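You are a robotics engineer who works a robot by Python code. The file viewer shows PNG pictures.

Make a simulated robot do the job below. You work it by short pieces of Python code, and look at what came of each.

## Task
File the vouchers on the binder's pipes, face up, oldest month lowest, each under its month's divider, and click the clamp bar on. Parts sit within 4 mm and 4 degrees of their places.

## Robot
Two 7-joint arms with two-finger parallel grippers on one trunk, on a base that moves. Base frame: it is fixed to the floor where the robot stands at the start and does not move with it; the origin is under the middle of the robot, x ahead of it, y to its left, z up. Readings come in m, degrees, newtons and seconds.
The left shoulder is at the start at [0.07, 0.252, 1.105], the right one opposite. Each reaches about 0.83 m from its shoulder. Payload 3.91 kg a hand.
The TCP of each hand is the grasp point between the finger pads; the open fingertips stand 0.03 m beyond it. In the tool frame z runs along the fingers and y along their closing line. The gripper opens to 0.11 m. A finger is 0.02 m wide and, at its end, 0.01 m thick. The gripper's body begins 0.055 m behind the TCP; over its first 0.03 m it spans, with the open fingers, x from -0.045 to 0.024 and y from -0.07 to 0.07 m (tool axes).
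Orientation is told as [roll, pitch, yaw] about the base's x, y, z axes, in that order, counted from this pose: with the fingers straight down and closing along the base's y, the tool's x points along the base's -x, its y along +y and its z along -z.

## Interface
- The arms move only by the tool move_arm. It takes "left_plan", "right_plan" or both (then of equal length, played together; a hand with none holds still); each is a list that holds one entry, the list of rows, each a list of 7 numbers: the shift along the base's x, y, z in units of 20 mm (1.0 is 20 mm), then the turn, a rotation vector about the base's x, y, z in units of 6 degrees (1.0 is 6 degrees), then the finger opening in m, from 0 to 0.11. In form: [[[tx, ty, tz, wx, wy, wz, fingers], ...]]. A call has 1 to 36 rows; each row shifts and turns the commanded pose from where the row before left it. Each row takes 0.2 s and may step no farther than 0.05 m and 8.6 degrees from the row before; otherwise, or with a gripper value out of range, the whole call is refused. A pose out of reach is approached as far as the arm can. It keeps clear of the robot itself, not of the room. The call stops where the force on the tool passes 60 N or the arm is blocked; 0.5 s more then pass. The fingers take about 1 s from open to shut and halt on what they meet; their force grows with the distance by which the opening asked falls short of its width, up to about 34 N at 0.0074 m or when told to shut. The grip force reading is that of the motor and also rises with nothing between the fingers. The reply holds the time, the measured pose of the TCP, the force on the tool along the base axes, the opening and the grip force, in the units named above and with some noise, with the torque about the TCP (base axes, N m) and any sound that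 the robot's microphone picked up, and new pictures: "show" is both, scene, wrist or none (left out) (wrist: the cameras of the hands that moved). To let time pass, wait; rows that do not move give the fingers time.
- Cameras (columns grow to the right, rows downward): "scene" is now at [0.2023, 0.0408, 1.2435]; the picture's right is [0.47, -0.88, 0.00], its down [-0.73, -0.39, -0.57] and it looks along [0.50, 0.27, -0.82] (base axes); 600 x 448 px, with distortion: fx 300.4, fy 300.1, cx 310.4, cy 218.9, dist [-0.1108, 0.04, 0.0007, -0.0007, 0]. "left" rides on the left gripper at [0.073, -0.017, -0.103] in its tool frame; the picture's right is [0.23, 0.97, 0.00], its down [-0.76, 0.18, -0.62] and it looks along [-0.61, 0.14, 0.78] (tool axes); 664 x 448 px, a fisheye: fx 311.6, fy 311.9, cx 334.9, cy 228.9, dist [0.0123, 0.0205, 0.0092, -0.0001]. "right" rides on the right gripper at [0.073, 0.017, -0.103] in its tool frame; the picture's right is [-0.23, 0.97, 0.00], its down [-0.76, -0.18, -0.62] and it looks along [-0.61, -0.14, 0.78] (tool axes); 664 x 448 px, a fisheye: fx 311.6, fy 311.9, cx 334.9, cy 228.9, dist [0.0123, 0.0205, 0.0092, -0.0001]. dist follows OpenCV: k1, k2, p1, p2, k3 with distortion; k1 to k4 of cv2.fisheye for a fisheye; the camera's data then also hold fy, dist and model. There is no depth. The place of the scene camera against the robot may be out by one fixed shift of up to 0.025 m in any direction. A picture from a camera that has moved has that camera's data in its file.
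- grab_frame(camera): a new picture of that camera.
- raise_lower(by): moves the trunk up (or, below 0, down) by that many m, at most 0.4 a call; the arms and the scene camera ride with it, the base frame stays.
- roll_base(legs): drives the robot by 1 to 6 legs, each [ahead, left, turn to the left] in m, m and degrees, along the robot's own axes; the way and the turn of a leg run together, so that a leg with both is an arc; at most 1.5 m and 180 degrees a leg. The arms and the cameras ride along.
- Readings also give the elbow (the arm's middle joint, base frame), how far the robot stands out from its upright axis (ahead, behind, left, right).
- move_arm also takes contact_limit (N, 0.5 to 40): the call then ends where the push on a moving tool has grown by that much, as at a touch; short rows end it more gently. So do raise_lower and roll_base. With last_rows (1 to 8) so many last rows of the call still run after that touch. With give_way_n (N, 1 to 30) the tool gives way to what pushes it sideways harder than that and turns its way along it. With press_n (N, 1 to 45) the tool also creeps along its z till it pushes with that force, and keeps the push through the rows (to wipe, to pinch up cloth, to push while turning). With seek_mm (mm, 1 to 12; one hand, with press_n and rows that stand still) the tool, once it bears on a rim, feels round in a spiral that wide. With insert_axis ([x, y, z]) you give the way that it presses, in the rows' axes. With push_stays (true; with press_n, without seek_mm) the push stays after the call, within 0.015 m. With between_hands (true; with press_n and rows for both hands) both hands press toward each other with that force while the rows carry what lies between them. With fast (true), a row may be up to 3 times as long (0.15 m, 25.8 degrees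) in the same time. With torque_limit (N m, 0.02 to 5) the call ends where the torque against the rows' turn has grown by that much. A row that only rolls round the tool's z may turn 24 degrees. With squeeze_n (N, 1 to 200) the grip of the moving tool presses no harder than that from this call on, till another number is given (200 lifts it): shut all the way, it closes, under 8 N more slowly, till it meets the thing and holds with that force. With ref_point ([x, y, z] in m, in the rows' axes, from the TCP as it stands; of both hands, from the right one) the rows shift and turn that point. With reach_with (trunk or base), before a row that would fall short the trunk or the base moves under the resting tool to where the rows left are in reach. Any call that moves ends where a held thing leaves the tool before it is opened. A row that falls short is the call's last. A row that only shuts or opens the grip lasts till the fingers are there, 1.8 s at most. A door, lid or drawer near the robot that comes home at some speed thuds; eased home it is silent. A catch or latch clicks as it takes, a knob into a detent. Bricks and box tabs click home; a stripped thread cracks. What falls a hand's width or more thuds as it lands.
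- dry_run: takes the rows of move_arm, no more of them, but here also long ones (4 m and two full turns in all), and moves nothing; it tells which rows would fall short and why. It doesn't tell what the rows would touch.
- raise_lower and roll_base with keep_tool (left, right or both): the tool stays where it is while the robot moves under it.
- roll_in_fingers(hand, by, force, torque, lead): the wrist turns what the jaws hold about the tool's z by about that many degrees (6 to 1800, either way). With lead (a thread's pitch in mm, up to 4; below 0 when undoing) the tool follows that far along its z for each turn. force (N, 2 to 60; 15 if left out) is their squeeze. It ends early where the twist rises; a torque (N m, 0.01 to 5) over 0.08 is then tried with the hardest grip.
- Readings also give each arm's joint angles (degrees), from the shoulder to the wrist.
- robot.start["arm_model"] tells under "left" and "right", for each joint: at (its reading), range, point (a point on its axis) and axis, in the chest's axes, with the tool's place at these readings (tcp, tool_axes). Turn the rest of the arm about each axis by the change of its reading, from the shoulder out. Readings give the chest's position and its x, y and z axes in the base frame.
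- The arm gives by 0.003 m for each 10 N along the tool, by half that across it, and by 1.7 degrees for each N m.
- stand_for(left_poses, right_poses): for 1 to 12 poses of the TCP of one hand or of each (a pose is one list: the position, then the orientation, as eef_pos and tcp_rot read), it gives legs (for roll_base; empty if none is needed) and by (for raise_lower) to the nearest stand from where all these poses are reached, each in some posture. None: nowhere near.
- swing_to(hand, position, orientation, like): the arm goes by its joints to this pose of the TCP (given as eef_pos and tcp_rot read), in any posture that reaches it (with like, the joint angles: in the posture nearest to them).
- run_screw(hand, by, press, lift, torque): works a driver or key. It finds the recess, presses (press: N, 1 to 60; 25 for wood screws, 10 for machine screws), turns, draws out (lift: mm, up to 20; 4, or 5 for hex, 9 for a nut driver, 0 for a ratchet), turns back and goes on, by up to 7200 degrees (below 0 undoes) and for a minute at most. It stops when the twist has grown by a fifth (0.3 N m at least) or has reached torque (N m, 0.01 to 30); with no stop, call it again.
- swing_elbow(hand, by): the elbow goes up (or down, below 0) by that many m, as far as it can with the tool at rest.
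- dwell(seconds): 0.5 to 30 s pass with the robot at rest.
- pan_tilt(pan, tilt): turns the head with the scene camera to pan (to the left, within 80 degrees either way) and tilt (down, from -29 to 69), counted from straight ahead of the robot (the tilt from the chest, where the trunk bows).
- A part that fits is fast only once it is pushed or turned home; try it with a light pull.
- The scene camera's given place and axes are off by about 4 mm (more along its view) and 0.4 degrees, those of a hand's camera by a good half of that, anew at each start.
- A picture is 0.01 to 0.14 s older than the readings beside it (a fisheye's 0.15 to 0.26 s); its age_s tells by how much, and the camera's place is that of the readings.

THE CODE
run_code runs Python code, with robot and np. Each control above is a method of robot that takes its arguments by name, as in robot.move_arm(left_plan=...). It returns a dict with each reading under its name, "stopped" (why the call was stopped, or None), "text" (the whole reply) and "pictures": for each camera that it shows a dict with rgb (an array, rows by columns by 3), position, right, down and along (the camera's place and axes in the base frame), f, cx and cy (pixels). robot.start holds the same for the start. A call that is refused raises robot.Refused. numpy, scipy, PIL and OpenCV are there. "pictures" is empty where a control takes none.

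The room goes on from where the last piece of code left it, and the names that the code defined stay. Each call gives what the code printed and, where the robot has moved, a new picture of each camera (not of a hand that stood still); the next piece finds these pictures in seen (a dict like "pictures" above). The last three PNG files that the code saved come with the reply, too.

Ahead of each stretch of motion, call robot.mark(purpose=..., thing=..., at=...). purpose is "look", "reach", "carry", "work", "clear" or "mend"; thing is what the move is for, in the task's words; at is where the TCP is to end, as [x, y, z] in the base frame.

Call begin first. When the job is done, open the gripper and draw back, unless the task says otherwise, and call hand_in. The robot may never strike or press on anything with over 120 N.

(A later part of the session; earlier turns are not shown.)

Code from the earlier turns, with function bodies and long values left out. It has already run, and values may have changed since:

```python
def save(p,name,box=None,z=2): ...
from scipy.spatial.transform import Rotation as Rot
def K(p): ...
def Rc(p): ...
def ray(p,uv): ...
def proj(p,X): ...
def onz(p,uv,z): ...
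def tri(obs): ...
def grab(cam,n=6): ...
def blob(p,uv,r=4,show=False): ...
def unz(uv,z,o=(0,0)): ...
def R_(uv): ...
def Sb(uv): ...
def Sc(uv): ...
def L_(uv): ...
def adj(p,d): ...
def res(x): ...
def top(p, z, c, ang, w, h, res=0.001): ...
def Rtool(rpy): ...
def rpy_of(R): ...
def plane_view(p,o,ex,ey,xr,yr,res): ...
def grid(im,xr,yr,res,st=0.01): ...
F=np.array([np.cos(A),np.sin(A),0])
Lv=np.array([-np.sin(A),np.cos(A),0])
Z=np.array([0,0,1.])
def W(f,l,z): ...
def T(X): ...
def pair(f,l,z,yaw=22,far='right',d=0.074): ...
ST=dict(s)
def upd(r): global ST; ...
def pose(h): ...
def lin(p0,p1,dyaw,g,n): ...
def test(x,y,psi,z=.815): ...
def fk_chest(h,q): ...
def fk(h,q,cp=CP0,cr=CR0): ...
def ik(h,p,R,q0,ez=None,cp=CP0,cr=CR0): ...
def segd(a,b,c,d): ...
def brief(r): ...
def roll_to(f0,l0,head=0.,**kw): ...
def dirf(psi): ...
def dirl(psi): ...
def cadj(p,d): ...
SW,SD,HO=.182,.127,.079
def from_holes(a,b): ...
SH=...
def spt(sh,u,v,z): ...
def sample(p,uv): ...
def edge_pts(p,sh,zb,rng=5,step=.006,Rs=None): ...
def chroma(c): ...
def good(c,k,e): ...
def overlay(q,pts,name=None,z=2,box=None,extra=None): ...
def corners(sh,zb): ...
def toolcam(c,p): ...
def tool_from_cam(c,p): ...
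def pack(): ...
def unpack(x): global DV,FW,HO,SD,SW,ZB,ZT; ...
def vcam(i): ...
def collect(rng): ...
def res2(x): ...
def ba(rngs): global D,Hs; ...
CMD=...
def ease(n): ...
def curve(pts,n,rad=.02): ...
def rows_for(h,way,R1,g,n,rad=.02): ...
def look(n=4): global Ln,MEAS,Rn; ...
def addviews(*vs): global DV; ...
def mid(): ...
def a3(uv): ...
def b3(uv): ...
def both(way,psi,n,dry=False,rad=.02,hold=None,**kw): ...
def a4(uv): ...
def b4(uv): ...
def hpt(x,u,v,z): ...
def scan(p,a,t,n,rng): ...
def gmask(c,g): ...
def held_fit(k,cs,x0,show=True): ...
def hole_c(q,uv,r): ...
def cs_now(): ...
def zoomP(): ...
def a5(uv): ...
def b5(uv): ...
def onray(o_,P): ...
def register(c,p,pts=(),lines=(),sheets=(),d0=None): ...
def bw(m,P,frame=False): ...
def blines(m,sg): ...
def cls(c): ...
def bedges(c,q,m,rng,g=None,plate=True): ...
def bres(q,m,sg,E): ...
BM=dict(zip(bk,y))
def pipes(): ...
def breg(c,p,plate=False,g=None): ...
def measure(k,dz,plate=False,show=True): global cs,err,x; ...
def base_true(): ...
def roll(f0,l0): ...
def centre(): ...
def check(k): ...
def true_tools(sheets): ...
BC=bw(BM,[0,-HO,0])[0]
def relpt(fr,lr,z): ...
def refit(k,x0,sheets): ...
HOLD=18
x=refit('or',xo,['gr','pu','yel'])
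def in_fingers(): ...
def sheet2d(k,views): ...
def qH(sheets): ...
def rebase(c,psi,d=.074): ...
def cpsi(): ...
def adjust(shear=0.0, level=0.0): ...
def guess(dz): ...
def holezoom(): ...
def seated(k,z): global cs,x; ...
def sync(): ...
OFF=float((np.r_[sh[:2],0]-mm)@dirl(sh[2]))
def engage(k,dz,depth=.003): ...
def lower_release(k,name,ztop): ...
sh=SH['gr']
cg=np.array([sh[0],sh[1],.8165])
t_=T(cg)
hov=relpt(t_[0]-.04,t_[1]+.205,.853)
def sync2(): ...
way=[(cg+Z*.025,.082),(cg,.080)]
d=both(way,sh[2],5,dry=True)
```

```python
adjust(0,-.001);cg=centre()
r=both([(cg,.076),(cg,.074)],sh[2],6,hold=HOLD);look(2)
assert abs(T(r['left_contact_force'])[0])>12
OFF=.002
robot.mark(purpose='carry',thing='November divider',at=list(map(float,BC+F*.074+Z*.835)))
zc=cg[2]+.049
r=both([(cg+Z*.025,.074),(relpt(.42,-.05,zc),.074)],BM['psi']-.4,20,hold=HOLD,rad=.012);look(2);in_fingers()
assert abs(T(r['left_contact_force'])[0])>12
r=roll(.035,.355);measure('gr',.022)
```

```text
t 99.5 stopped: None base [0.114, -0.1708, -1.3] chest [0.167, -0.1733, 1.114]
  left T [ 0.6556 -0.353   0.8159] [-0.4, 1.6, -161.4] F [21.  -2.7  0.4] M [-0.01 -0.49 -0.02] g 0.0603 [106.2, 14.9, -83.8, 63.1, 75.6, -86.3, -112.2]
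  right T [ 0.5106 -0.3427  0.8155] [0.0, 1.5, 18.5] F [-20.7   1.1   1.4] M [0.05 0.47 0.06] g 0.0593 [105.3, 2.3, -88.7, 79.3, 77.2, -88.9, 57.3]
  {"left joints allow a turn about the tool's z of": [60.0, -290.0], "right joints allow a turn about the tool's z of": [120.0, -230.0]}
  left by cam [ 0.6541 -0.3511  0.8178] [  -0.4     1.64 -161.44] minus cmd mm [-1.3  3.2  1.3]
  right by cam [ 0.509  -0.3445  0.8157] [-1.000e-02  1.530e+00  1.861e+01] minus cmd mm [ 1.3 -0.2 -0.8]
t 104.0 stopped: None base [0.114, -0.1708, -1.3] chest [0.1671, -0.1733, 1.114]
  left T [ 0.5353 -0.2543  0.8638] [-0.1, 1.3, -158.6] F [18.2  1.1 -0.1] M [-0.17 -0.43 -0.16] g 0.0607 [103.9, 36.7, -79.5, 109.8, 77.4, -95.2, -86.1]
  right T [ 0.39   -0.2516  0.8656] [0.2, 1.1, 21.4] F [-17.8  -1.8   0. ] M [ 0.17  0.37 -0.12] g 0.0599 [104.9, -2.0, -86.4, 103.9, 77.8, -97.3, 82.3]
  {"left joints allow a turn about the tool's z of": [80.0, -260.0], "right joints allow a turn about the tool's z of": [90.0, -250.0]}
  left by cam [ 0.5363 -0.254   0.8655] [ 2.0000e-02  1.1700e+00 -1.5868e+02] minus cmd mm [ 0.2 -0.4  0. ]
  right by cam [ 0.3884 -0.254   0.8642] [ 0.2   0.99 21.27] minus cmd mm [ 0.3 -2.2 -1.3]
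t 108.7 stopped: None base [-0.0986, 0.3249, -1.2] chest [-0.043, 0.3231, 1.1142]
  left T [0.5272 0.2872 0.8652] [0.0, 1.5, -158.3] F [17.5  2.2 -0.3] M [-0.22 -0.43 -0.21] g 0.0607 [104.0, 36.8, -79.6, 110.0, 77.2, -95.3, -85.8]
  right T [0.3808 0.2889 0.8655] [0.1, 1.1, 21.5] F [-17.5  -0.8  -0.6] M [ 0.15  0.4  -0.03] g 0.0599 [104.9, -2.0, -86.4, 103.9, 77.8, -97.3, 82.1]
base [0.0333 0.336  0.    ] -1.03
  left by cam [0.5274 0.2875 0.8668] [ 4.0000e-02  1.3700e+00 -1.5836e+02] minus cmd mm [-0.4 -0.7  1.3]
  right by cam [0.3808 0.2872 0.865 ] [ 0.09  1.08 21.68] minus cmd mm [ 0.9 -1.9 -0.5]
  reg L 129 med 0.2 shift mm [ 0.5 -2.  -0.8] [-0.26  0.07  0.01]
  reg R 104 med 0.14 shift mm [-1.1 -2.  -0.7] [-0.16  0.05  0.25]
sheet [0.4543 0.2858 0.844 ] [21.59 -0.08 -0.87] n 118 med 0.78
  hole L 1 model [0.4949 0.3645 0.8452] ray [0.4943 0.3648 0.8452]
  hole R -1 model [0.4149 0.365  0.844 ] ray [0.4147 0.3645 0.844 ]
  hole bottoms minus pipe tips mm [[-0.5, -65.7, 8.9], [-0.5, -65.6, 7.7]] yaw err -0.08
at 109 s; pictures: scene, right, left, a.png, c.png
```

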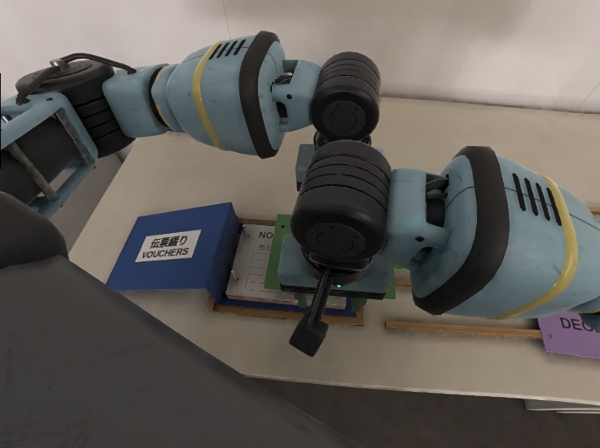

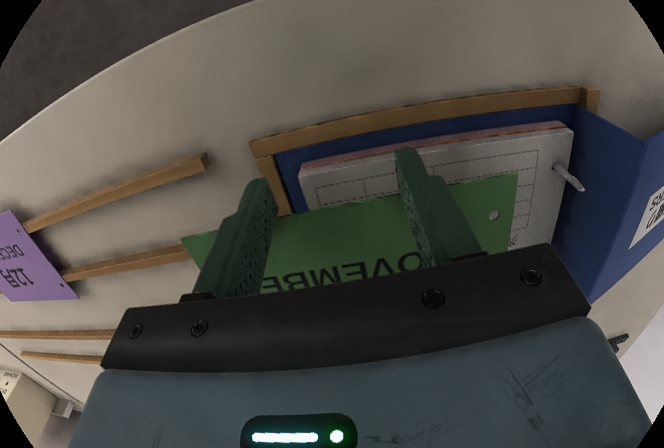

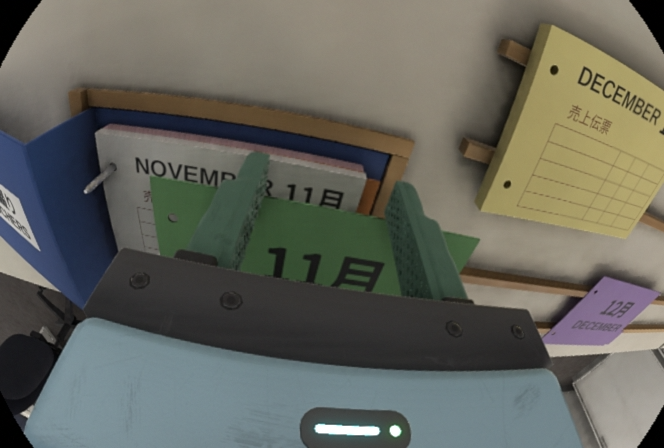

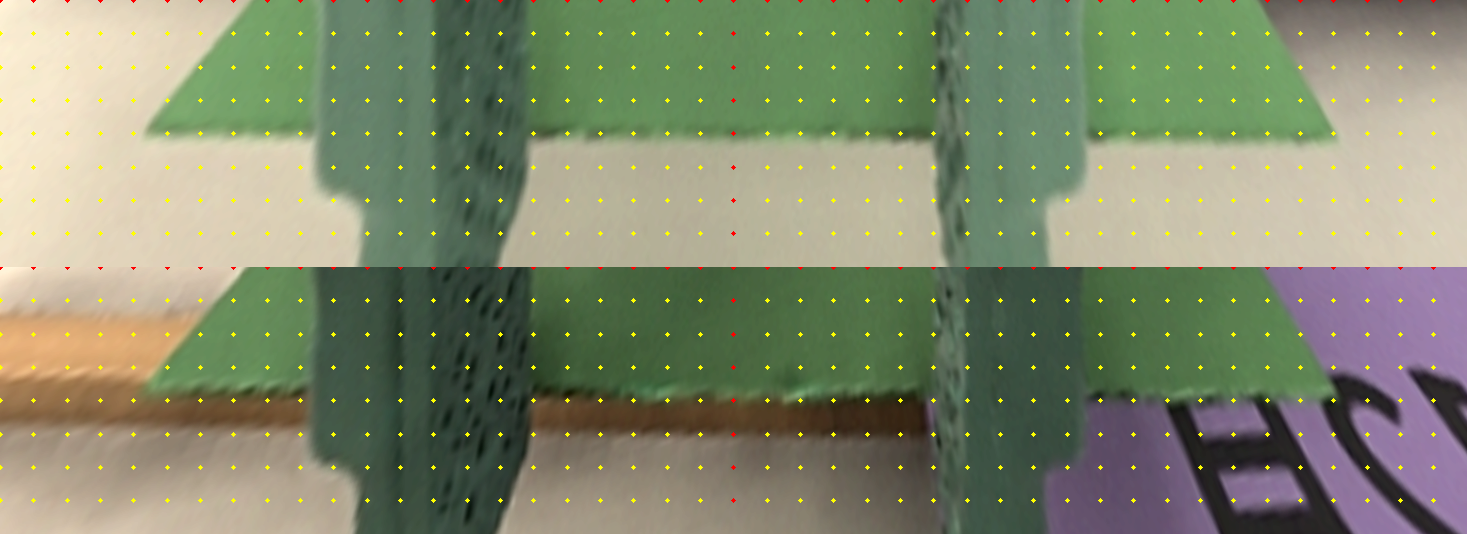

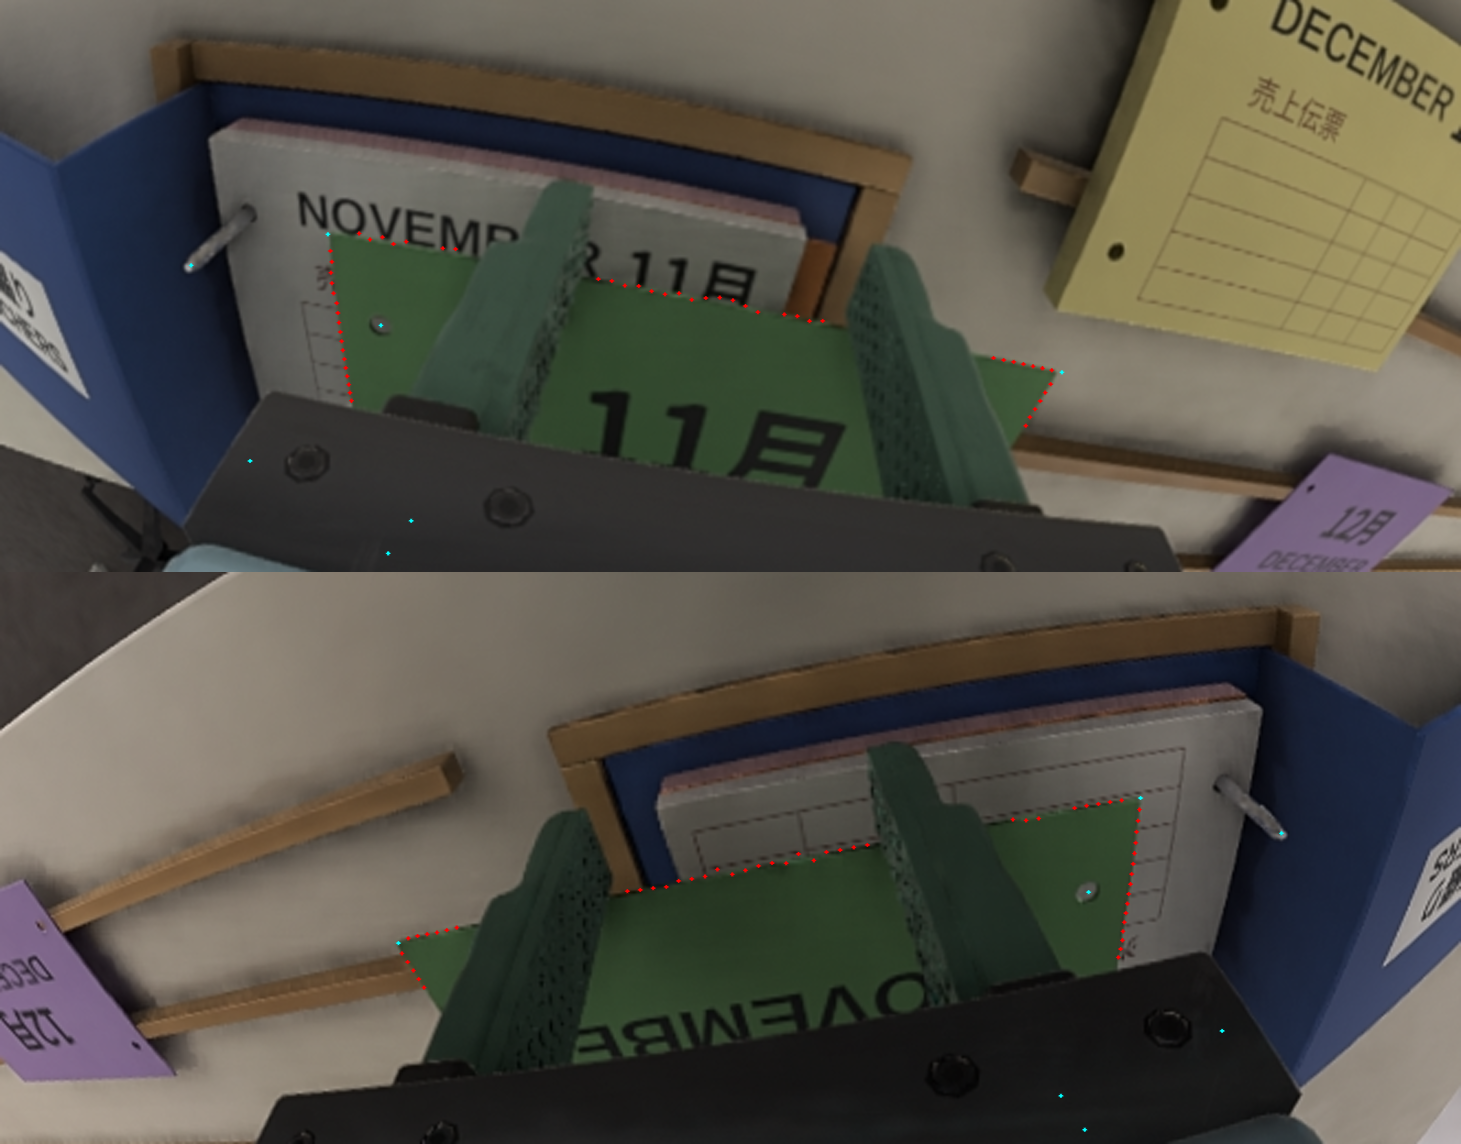

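```python
OFF=0.
r=both([(centre()-err-Lv*.001-Z*.001,.074)],cpsi(),8,hold=HOLD);measure('gr',.021)
assert np.linalg.norm(err)<.003
engage('gr',.021)
```

```text
t 110.8 stopped: None base [-0.0986, 0.3248, -1.2] chest [-0.0436, 0.3243, 1.1152]
  left T [0.5276 0.351  0.8648] [0.0, 1.6, -158.4] F [18.7  1.4 -0.2] M [-0.1  -0.43 -0.23] g 0.0607 [102.0, 48.1, -78.2, 118.3, 77.6, -94.4, -88.9]
  right T [0.3802 0.352  0.8649] [0.1, 1.2, 21.5] F [-18.2  -1.6  -0.9] M [ 0.16  0.42 -0.08] g 0.0599 [104.1, -12.9, -87.1, 95.0, 76.7, -97.5, 84.1]
  {"left joints allow a turn about the tool's z of": [80.0, -260.0], "right joints allow a turn about the tool's z of": [90.0, -250.0]}
  left by cam [0.5262 0.3518 0.8659] [ 4.0000e-02  1.5200e+00 -1.5843e+02] minus cmd mm [-2.2 -1.   1.4]
  right by cam [0.3804 0.351  0.8627] [ 0.15  1.12 21.51] minus cmd mm [ 0.1 -2.7 -1.8]
  reg L 219 med 0.2 shift mm [ 2.3 -1.8 -1.5] [-0.33 -0.06 -0.04]
  reg R 220 med 0.14 shift mm [-0.2  0.2  0.6] [-0.19 -0.04  0.08]
sheet [0.4544 0.3512 0.8427] [21.4  -0.19 -0.17] n 117 med 0.41
  hole L 1 model [0.4953 0.4297 0.8433] ray [0.4948 0.4299 0.8433]
  hole R -1 model [0.4153 0.4305 0.8431] ray [0.4152 0.4304 0.8431]
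  hole bottoms minus pipe tips mm [[-0.1, -0.5, 7.0], [-0.1, -0.1, 6.8]] yaw err -0.28
t 112.5 stopped: None base [-0.0986, 0.3248, -1.2] chest [-0.0435, 0.3245, 1.1152]
  left T [0.5277 0.3518 0.8543] [-0.1, 1.5, -158.1] F [16.7  0.6 -0.1] M [ 0.01 -0.43 -0.11] g 0.0607 [101.0, 48.1, -78.7, 117.7, 76.7, -93.5, -89.1]
  right T [0.3827 0.3522 0.8545] [0.1, 1.3, 21.8] F [-16.9  -1.8  -0.6] M [-0.02  0.42  0.01] g 0.0599 [103.2, -12.8, -87.9, 94.4, 75.9, -96.7, 83.3]
  {"left joints allow a turn about the tool's z of": [80.0, -260.0], "right joints allow a turn about the tool's z of": [90.0, -250.0]}
net [-0.2 -1.2 -0.7]
  left by cam [0.5289 0.3523 0.8565] [-1.2000e-01  1.3600e+00 -1.5813e+02] minus cmd mm [ 0.  -1.1  1.9]
  right by cam [0.3821 0.3521 0.8554] [ 0.16  1.25 21.83] minus cmd mm [ 1.2 -1.6  0.8]
  reg L 211 med 0.16 shift mm [ 0.4 -0.7 -1.8] [-0.35 -0.02 -0.04]
  reg R 210 med 0.13 shift mm [-0.9 -0.4 -1. ] [-0.07  0.03  0.1 ]
sheet [0.455  0.3524 0.8333] [21.7  -0.03  0.19] n 117 med 0.4
  hole L 1 model [0.4955 0.4311 0.8338] ray [0.4948 0.432  0.8338]
  hole R -1 model [0.4155 0.4315 0.8341] ray [0.4159 0.4321 0.8341]
  hole bottoms minus pipe tips mm [[0.1, 0.9, -2.5], [0.1, 0.9, -2.2]] yaw err 0.03
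at 113 s; pictures: scene, right, left, c.png, b.png
```

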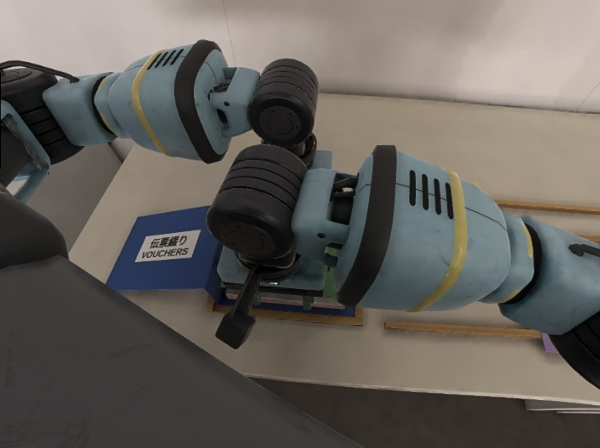

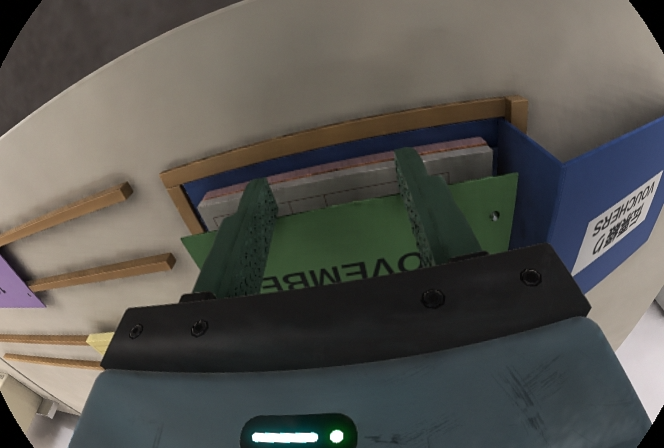

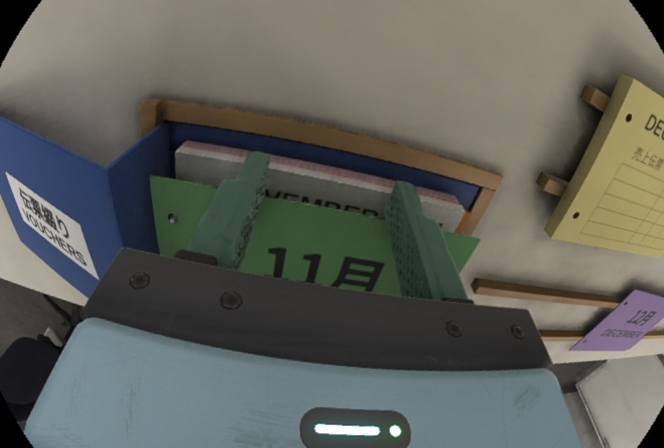

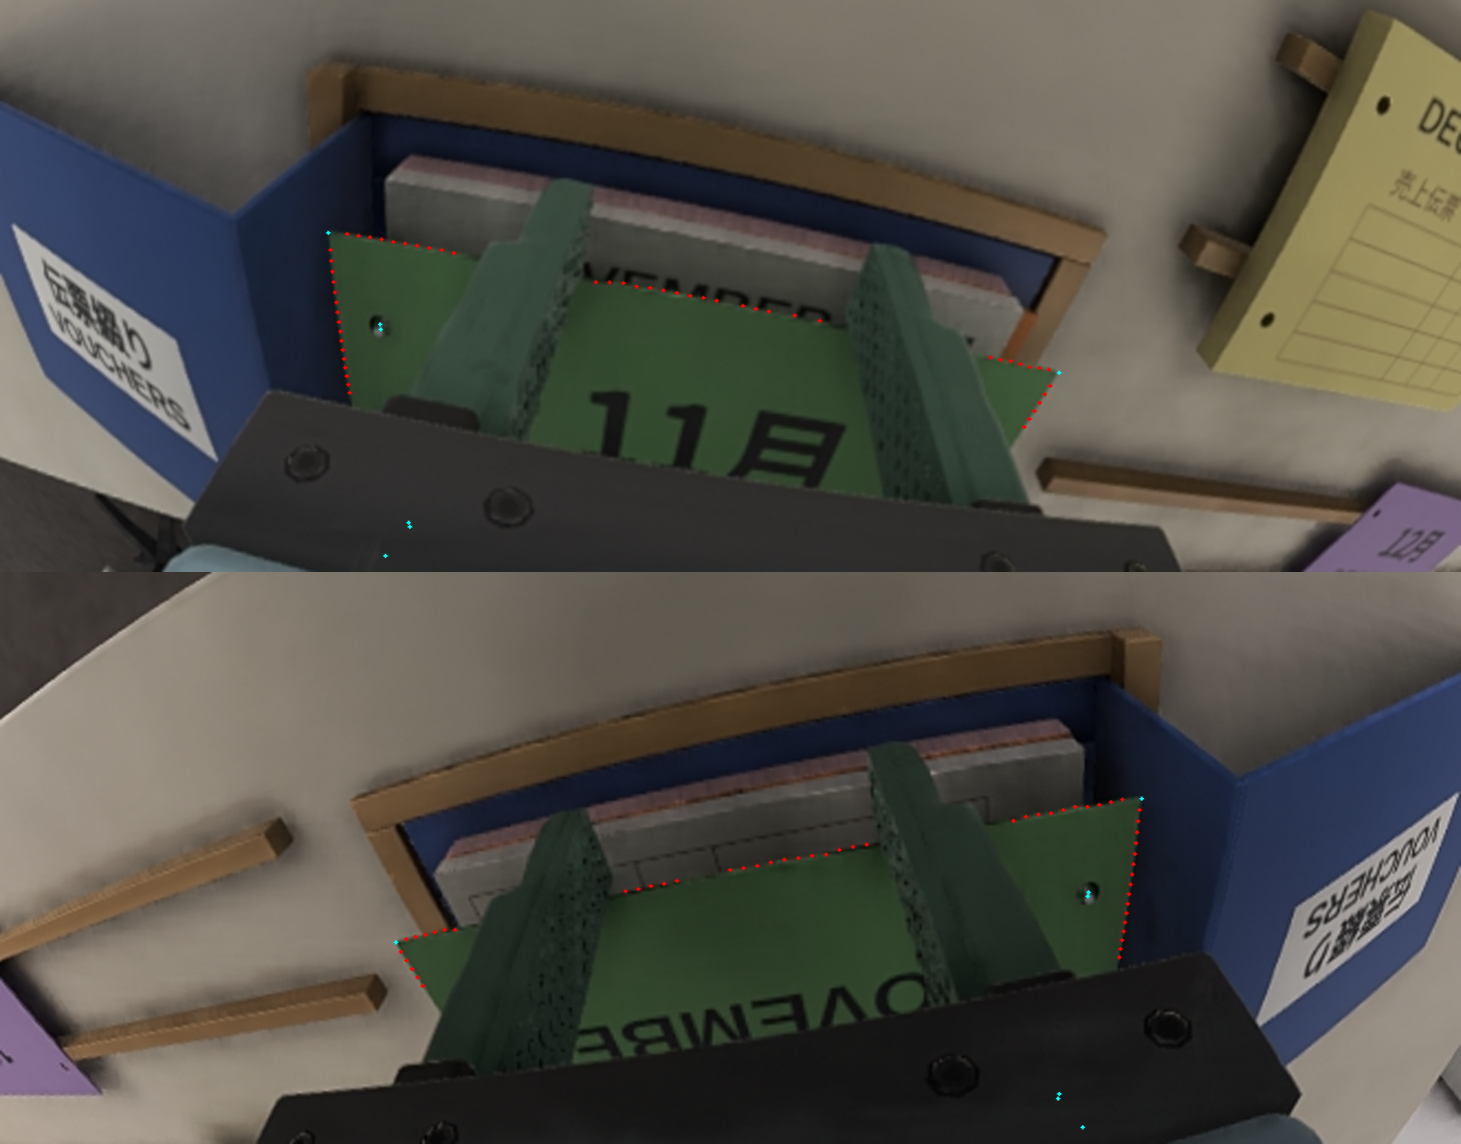

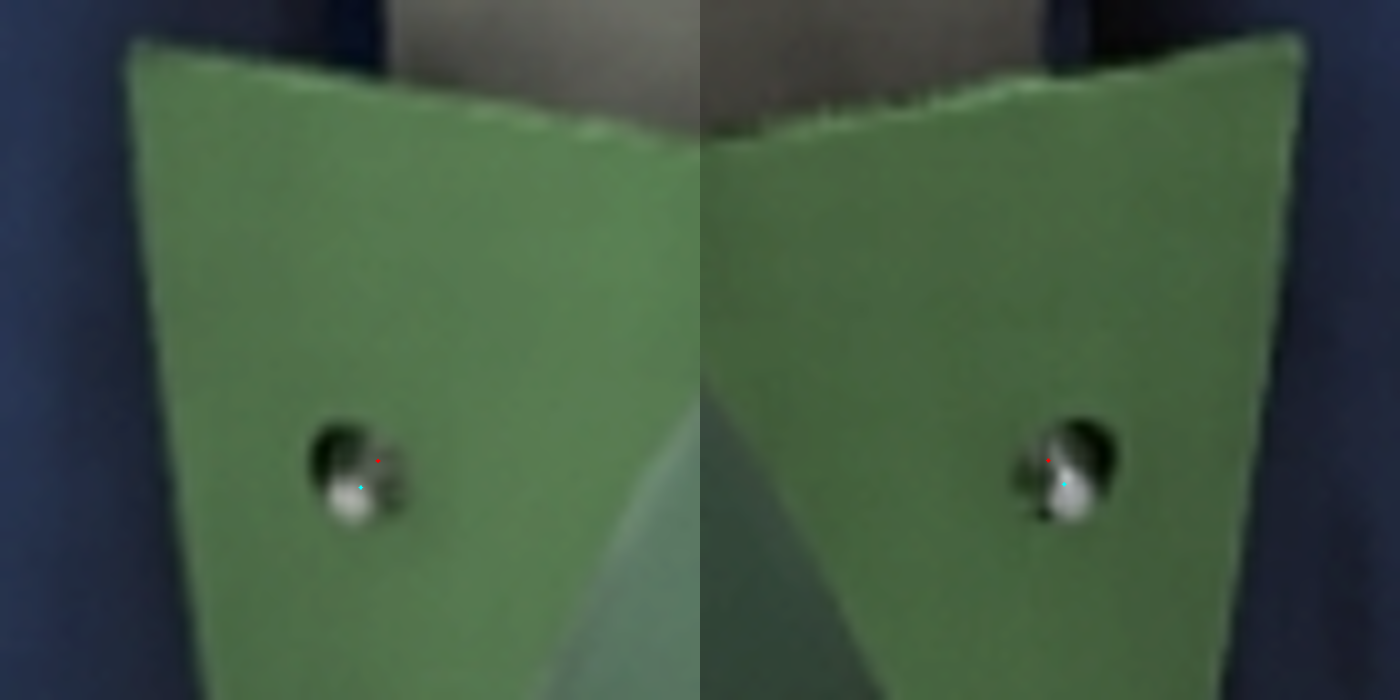

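```python
lower_release('gr','November divider',.8048)
```

```text
t 113.8 stopped: None base [-0.0986, 0.3248, -1.2] chest [-0.0435, 0.3244, 1.1152]
  left T [0.527  0.3497 0.8335] [-0.1, 1.5, -158.1] F [17.8  1.3 -1.1] M [ 0.04 -0.45 -0.14] g 0.0607 [99.0, 47.8, -79.7, 116.9, 74.1, -91.7, -89.5]
  right T [0.3816 0.3523 0.835 ] [0.1, 1.3, 21.7] F [-19.2  -1.8   0.2] M [ 0.01  0.43 -0.05] g 0.0599 [101.5, -12.5, -89.8, 93.8, 74.1, -95.1, 82.7]
  {"left joints allow a turn about the tool's z of": [80.0, -270.0], "right joints allow a turn about the tool's z of": [100.0, -250.0]}
net [-1.35704817 -0.42239822 -0.9       ]
t 115.0 stopped: None base [-0.0986, 0.3248, -1.2] chest [-0.0435, 0.3244, 1.1152]
  left T [0.5321 0.3491 0.8327] [-0.1, 0.1, -158.2] F [ 0.8 -0.4 -0.9] M [0.02 0.   0.02] g 0.0604 [98.9, 47.4, -79.5, 115.0, 75.5, -91.6, -91.0]
  right T [0.3747 0.3511 0.8352] [0.2, 0.1, 21.5] F [-1.1  0.1 -1.5] M [ 0.02 -0.01 -0.01] g 0.0597 [101.3, -12.0, -90.1, 96.1, 72.8, -95.3, 84.7]
  {"left joints allow a turn about the tool's z of": [80.0, -270.0], "right joints allow a turn about the tool's z of": [90.0, -260.0]}
  left by cam [0.5311 0.3497 0.8338] [-1.0000e-01  1.0000e-02 -1.5826e+02] minus cmd mm [-9.7 -3.2 -0.8]
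  right by cam [0.3752 0.3506 0.8344] [ 0.19  0.21 21.54] minus cmd mm [ 6.4 -2.5 -0.1]
  reg L 168 med 0.27 shift mm [ 1.4 -0.7 -0.8] [-0.19 -0.07 -0.04]
  reg R 135 med 0.19 shift mm [ 1.2 -0.8 -0.1] [-0.14  0.17  0.13]
sheet [0.4535 0.3512 0.805 ] [21.41  0.25  0.08] n 109 med 0.33
  hole L 1 model [0.4943 0.4297 0.806 ] ray [0.4921 0.4306 0.806 ]
  hole R -1 model [0.4143 0.4305 0.8061] ray [0.4157 0.4322 0.8061]
at 115 s; pictures: scene, right, left, c.png
```

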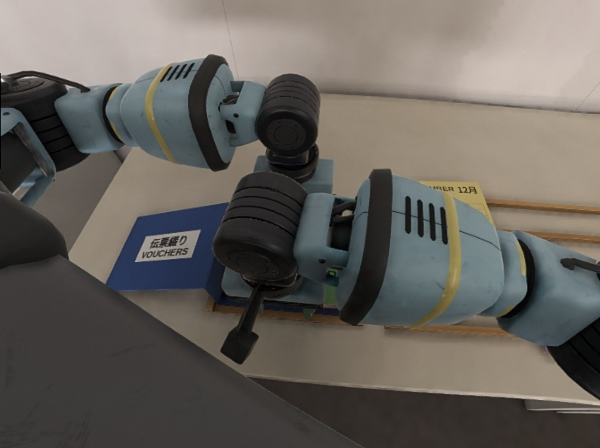

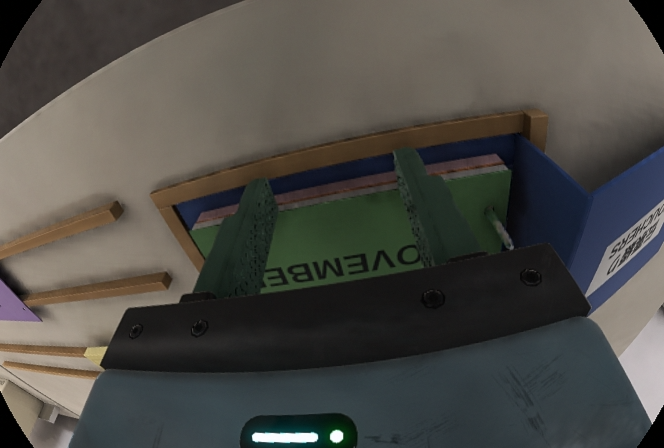

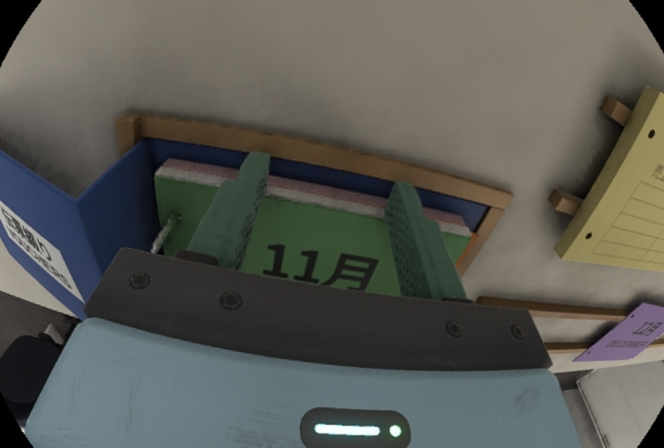

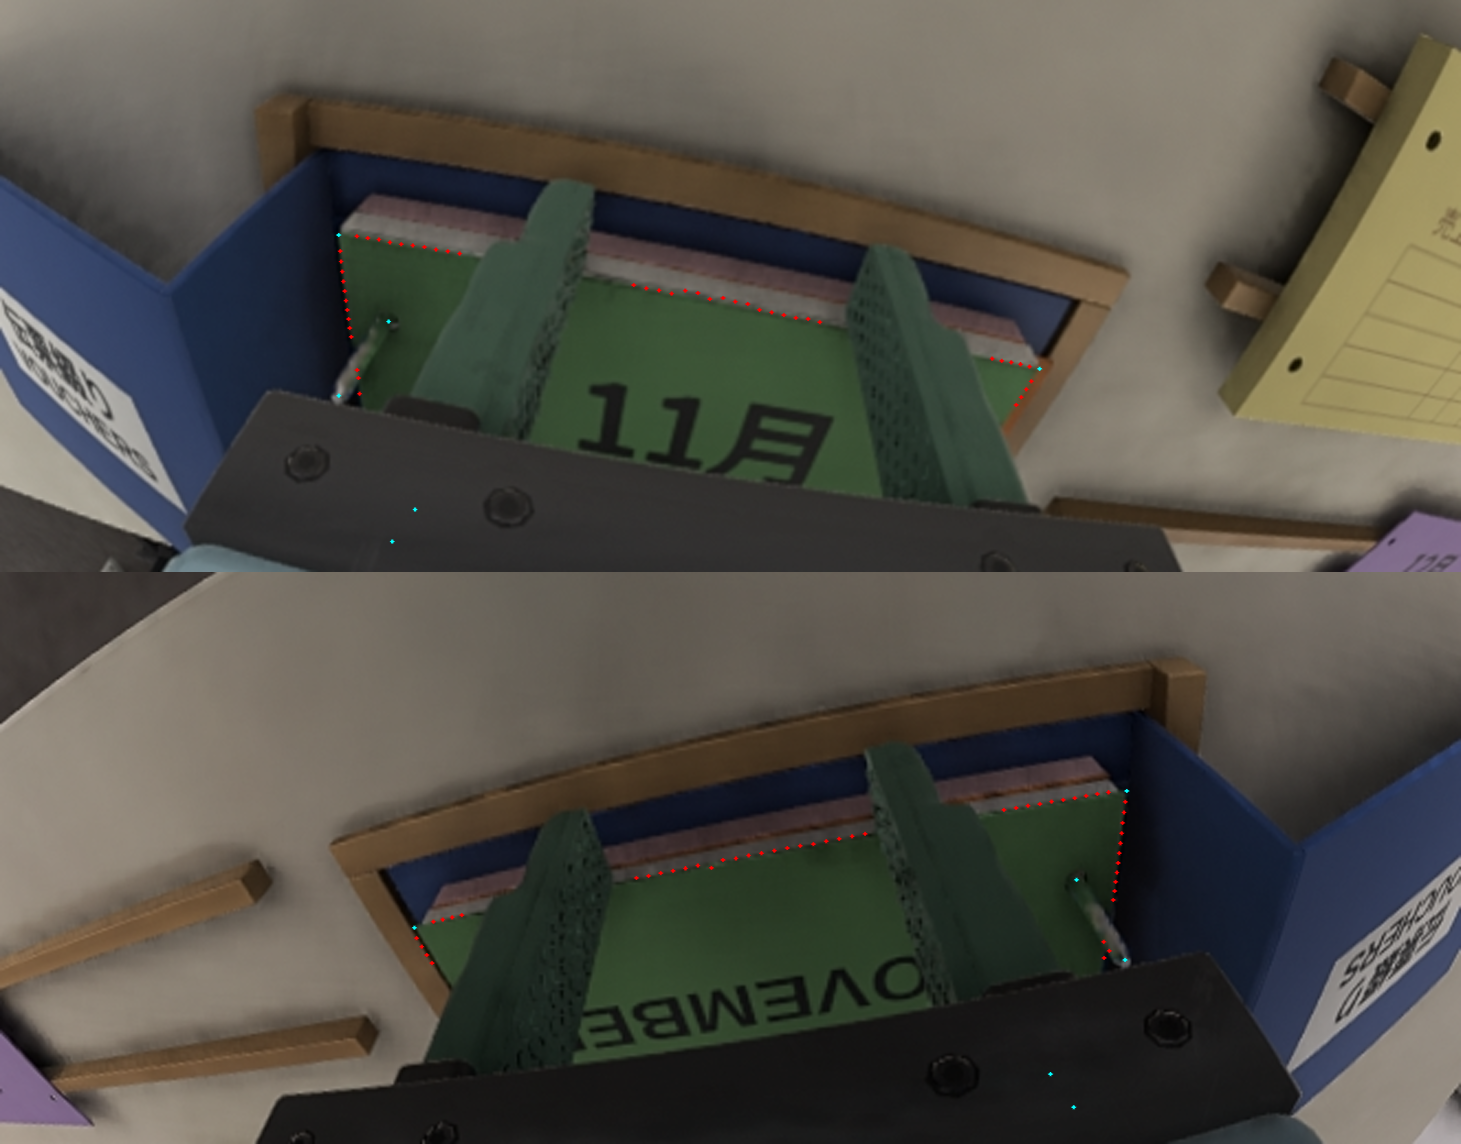

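```python
print(ST['left_elbow'],ST['right_elbow'])
def fetch(k,name,zg,f0,l0,zh):
    global sh,cg
    sync2();sh=SH[k];cg=np.array([sh[0],sh[1],zg]);t_=T(cg)
    hov=relpt(t_[0]-f0,t_[1]-l0,zh);way=[(np.r_[centre()[:2],zh],.081),(hov,.082)]
    d=both(way+[(hov-Z*.04,.072)],sh[2],16,dry=True);print(d);assert d.startswith('every')
    robot.mark(purpose='reach',thing=name,at=list(map(float,cg+dirf(sh[2])*.074)))
    both(way,sh[2],8);roll(f0,l0);look(3);sync2()
def descend():
    way=[(cg+Z*.025,.082),(cg,.080)];d=both(way,sh[2],5,dry=True);print(d);assert d.startswith('every')
    both(way,sh[2],5);look(3);in_fingers()
fetch('yel','December vouchers',.819,.045,.235,.855);descend()
```

```text
[0.2173, 0.7941, 1.0217] [0.2761, 0.1612, 1.0035]
every row is in reach
t 117.0 stopped: None base [-0.0985, 0.3248, -1.2] chest [-0.0436, 0.3245, 1.1155]
  left T [0.6546 0.1989 0.8559] [-0.1, 0.0, -154.3] F [-0.   0.8  0.3] M [-0.01 -0.01  0.01] g 0.0604 [107.0, 16.2, -77.8, 63.5, 75.5, -92.4, -107.5]
  right T [0.4905 0.1877 0.856 ] [0.0, 0.0, 25.9] F [-0.1  0.3 -0.4] M [-0.   -0.01  0.01] g 0.0597 [106.7, 5.5, -84.2, 86.3, 77.0, -93.6, 52.9]
  {"left joints allow a turn about the tool's z of": [60.0, -300.0], "right joints allow a turn about the tool's z of": [130.0, -220.0]}
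t 118.3 stopped: None base [-0.0443, 0.2273, -0.8] chest [0.007, 0.2263, 1.1134]
  left T [0.6661 0.0919 0.8543] [-0.2, 0.1, -154.2] F [ 0.4  0.2 -0.4] M [ 0.    0.01 -0.03] g 0.0604 [107.0, 16.3, -77.8, 63.6, 75.4, -92.4, -107.5]
  right T [0.5011 0.0812 0.8558] [0.1, -0.1, 26.0] F [-0.3 -0.7 -0.6] M [ 0.04 -0.01  0.02] g 0.0597 [106.7, 5.5, -84.2, 86.4, 77.0, -93.5, 53.0]
base [0.0434 0.2275 0.    ] -0.95
  left by cam [0.6653 0.0927 0.8555] [-1.4000e-01  5.0000e-02 -1.5428e+02] minus cmd mm [0.8 1.3 0.5]
  right by cam [0.5014 0.0796 0.8555] [ 1.500e-01 -2.000e-02  2.594e+01] minus cmd mm [ 0.6 -1.   0.5]
every row is in reach
t 119.6 stopped: None base [-0.0443, 0.2274, -0.8] chest [0.0056, 0.2273, 1.1145]
  left T [0.6642 0.0954 0.8166] [-0.1, 0.1, -154.2] F [ 0.6 -0.  -0.8] M [ 0.01  0.01 -0.02] g 0.0604 [103.8, 16.2, -78.6, 62.7, 73.4, -89.2, -108.1]
  right T [0.5039 0.0861 0.82  ] [-0.1, -0.1, 26.0] F [-0.2  0.4  0. ] M [-0.03 -0.01 -0.02] g 0.0597 [103.5, 4.5, -86.2, 83.7, 73.9, -90.6, 51.7]
  {"left joints allow a turn about the tool's z of": [60.0, -290.0], "right joints allow a turn about the tool's z of": [130.0, -220.0]}
  left by cam [0.6639 0.0969 0.8197] [ 7.0000e-02  4.0000e-02 -1.5425e+02] minus cmd mm [0.5 1.6 0.7]
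  right by cam [0.5041 0.0848 0.8192] [ 2.000e-02 -1.000e-01  2.602e+01] minus cmd mm [ 0.3 -0.1  0.2]
at 120 s; pictures: scene, right, left, a.png
```

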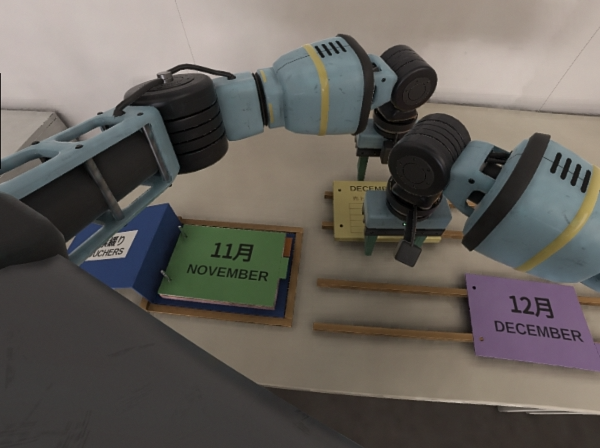

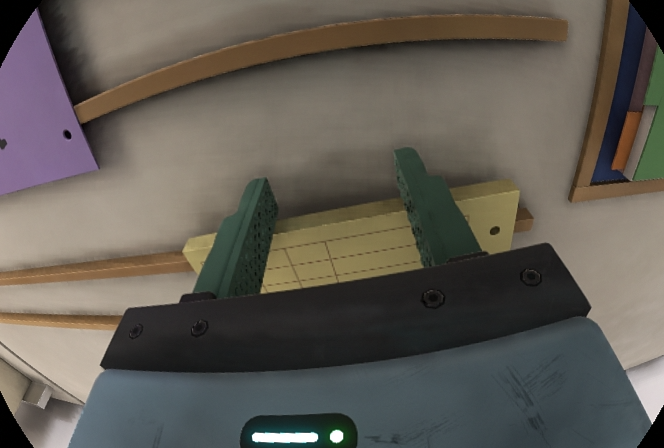

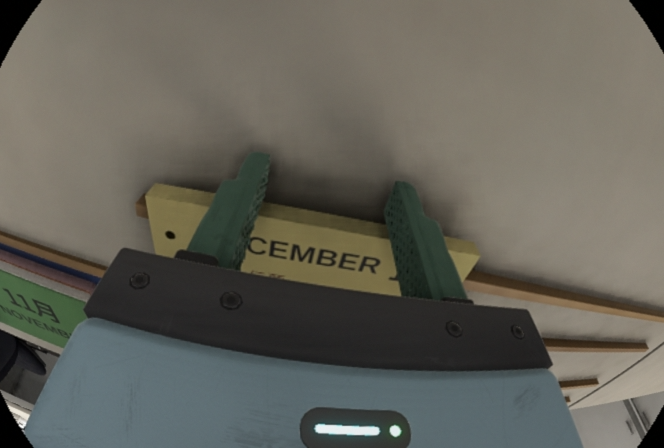

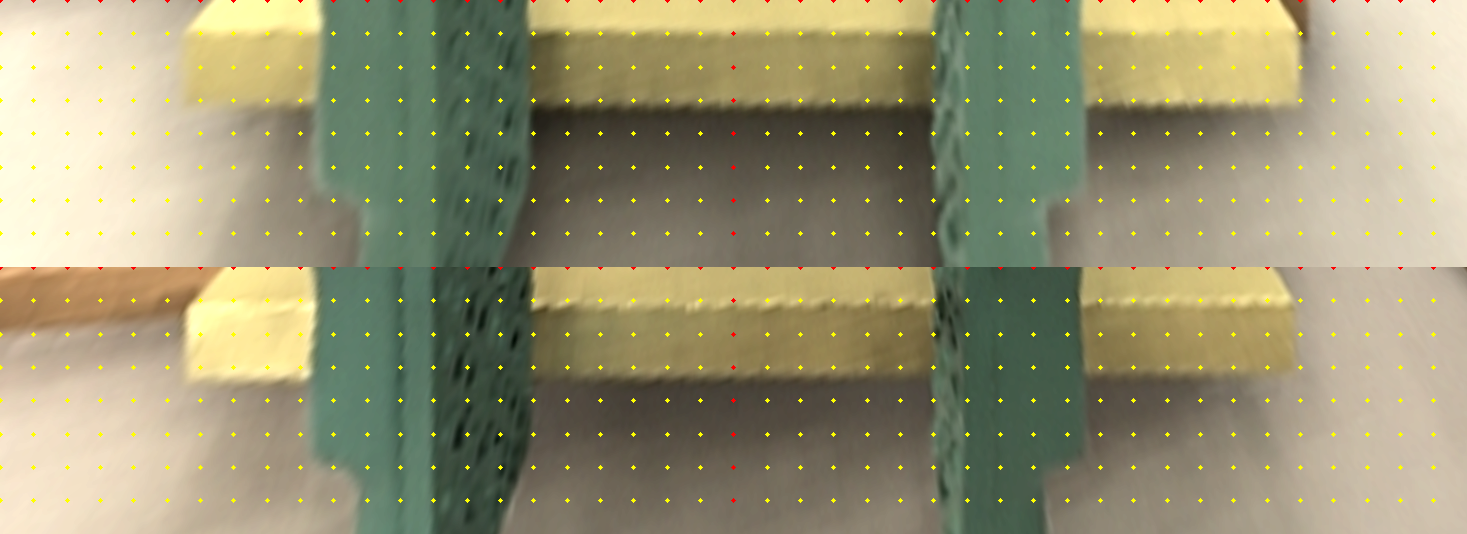

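```python
SH['yel'][3]=.0118
def take(k,name,dz,zend,n=20):
    global cg
    cg=centre();r=both([(cg,.076),(cg,.074)],sh[2],6,hold=HOLD)
    assert abs(T(r['left_contact_force'])[0])>12
    robot.mark(purpose='carry',thing=name,at=list(map(float,BC+F*.074+Z*zend)))
    r=both([(cg+Z*.03,.074),(relpt(.42,-.05,cg[2]+.049),.074)],BM['psi']-.3,n,hold=HOLD,rad=.014)
    assert abs(T(r['left_contact_force'])[0])>12
    roll(.035,.355);measure(k,dz)
take('yel','December vouchers',.024,.836)
```

```text
t 121.0 stopped: None base [-0.0443, 0.2274, -0.8] chest [0.0054, 0.2272, 1.1145]
  left T [0.6592 0.0988 0.8208] [0.0, 1.4, -153.6] F [21.2  1.6 -0.4] M [ 0.   -0.34 -0.01] g 0.0604 [103.5, 17.5, -78.6, 66.4, 72.2, -89.3, -105.3]
  right T [0.5116 0.0875 0.8199] [0.0, 1.3, 26.1] F [-21.4  -2.3   1.8] M [-0.04  0.33  0.06] g 0.0597 [103.6, 2.8, -85.9, 80.0, 74.8, -91.1, 49.4]
  {"left joints allow a turn about the tool's z of": [60.0, -300.0], "right joints allow a turn about the tool's z of": [140.0, -220.0]}
t 125.4 stopped: None base [-0.0443, 0.2274, -0.8] chest [0.0056, 0.2274, 1.1144]
  left T [0.5365 0.1794 0.8679] [-0.1, 1.1, -158.2] F [17.5  0.8 -1. ] M [ 0.02 -0.33 -0.06] g 0.0608 [100.3, 36.0, -74.5, 109.9, 75.7, -99.0, -86.5]
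  right T [0.3891 0.1817 0.8672] [-0.2, 0.7, 21.8] F [-17.4   0.4  -1.1] M [-0.03  0.28 -0.05] g 0.0601 [102.1, -2.4, -83.9, 104.4, 75.2, -100.9, 81.8]
  {"left joints allow a turn about the tool's z of": [80.0, -260.0], "right joints allow a turn about the tool's z of": [90.0, -250.0]}
t 130.2 stopped: None base [-0.0983, 0.3418, -1.2] chest [-0.047, 0.3415, 1.1145]
  left T [0.5312 0.3057 0.8685] [0.0, 1.0, -158.5] F [18.1  1.  -0.9] M [ 0.02 -0.3  -0.06] g 0.0608 [100.3, 36.0, -74.5, 109.9, 75.7, -99.0, -86.6]
  right T [0.3829 0.308  0.8679] [-0.2, 0.7, 21.6] F [-16.6  -1.7  -0.7] M [-0.02  0.27 -0.06] g 0.0601 [102.1, -2.5, -83.8, 104.4, 75.3, -101.0, 81.8]
base [0.0365 0.3547 0.    ] -1.12
  left by cam [0.5298 0.3048 0.8697] [ 3.0000e-02  9.6000e-01 -1.5839e+02] minus cmd mm [0.1 2.2 1.7]
  right by cam [0.3838 0.3064 0.8675] [-0.24  0.71 21.66] minus cmd mm [ 2.2  1.9 -0.5]
  reg L 158 med 0.23 shift mm [ 2.1 -0.5 -0.7] [-0.27 -0.07 -0.03]
  reg R 151 med 0.17 shift mm [-1.2 -1.6 -0.4] [-0.18  0.06  0.21]
sheet [0.4579 0.3046 0.843 ] [ 2.155e+01 -1.000e-02 -1.520e+00] n 116 med 0.27
  hole L 1 model [0.4982 0.3833 0.8558] ray [0.4983 0.3835 0.8558]
  hole R -1 model [0.4182 0.3839 0.8537] ray [0.4182 0.3836 0.8537]
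  hole bottoms minus pipe tips mm [[3.1, -46.9, 8.5], [3.1, -46.7, 6.3]] yaw err -0.12
at 130 s; pictures: scene, right, left, c.png
```

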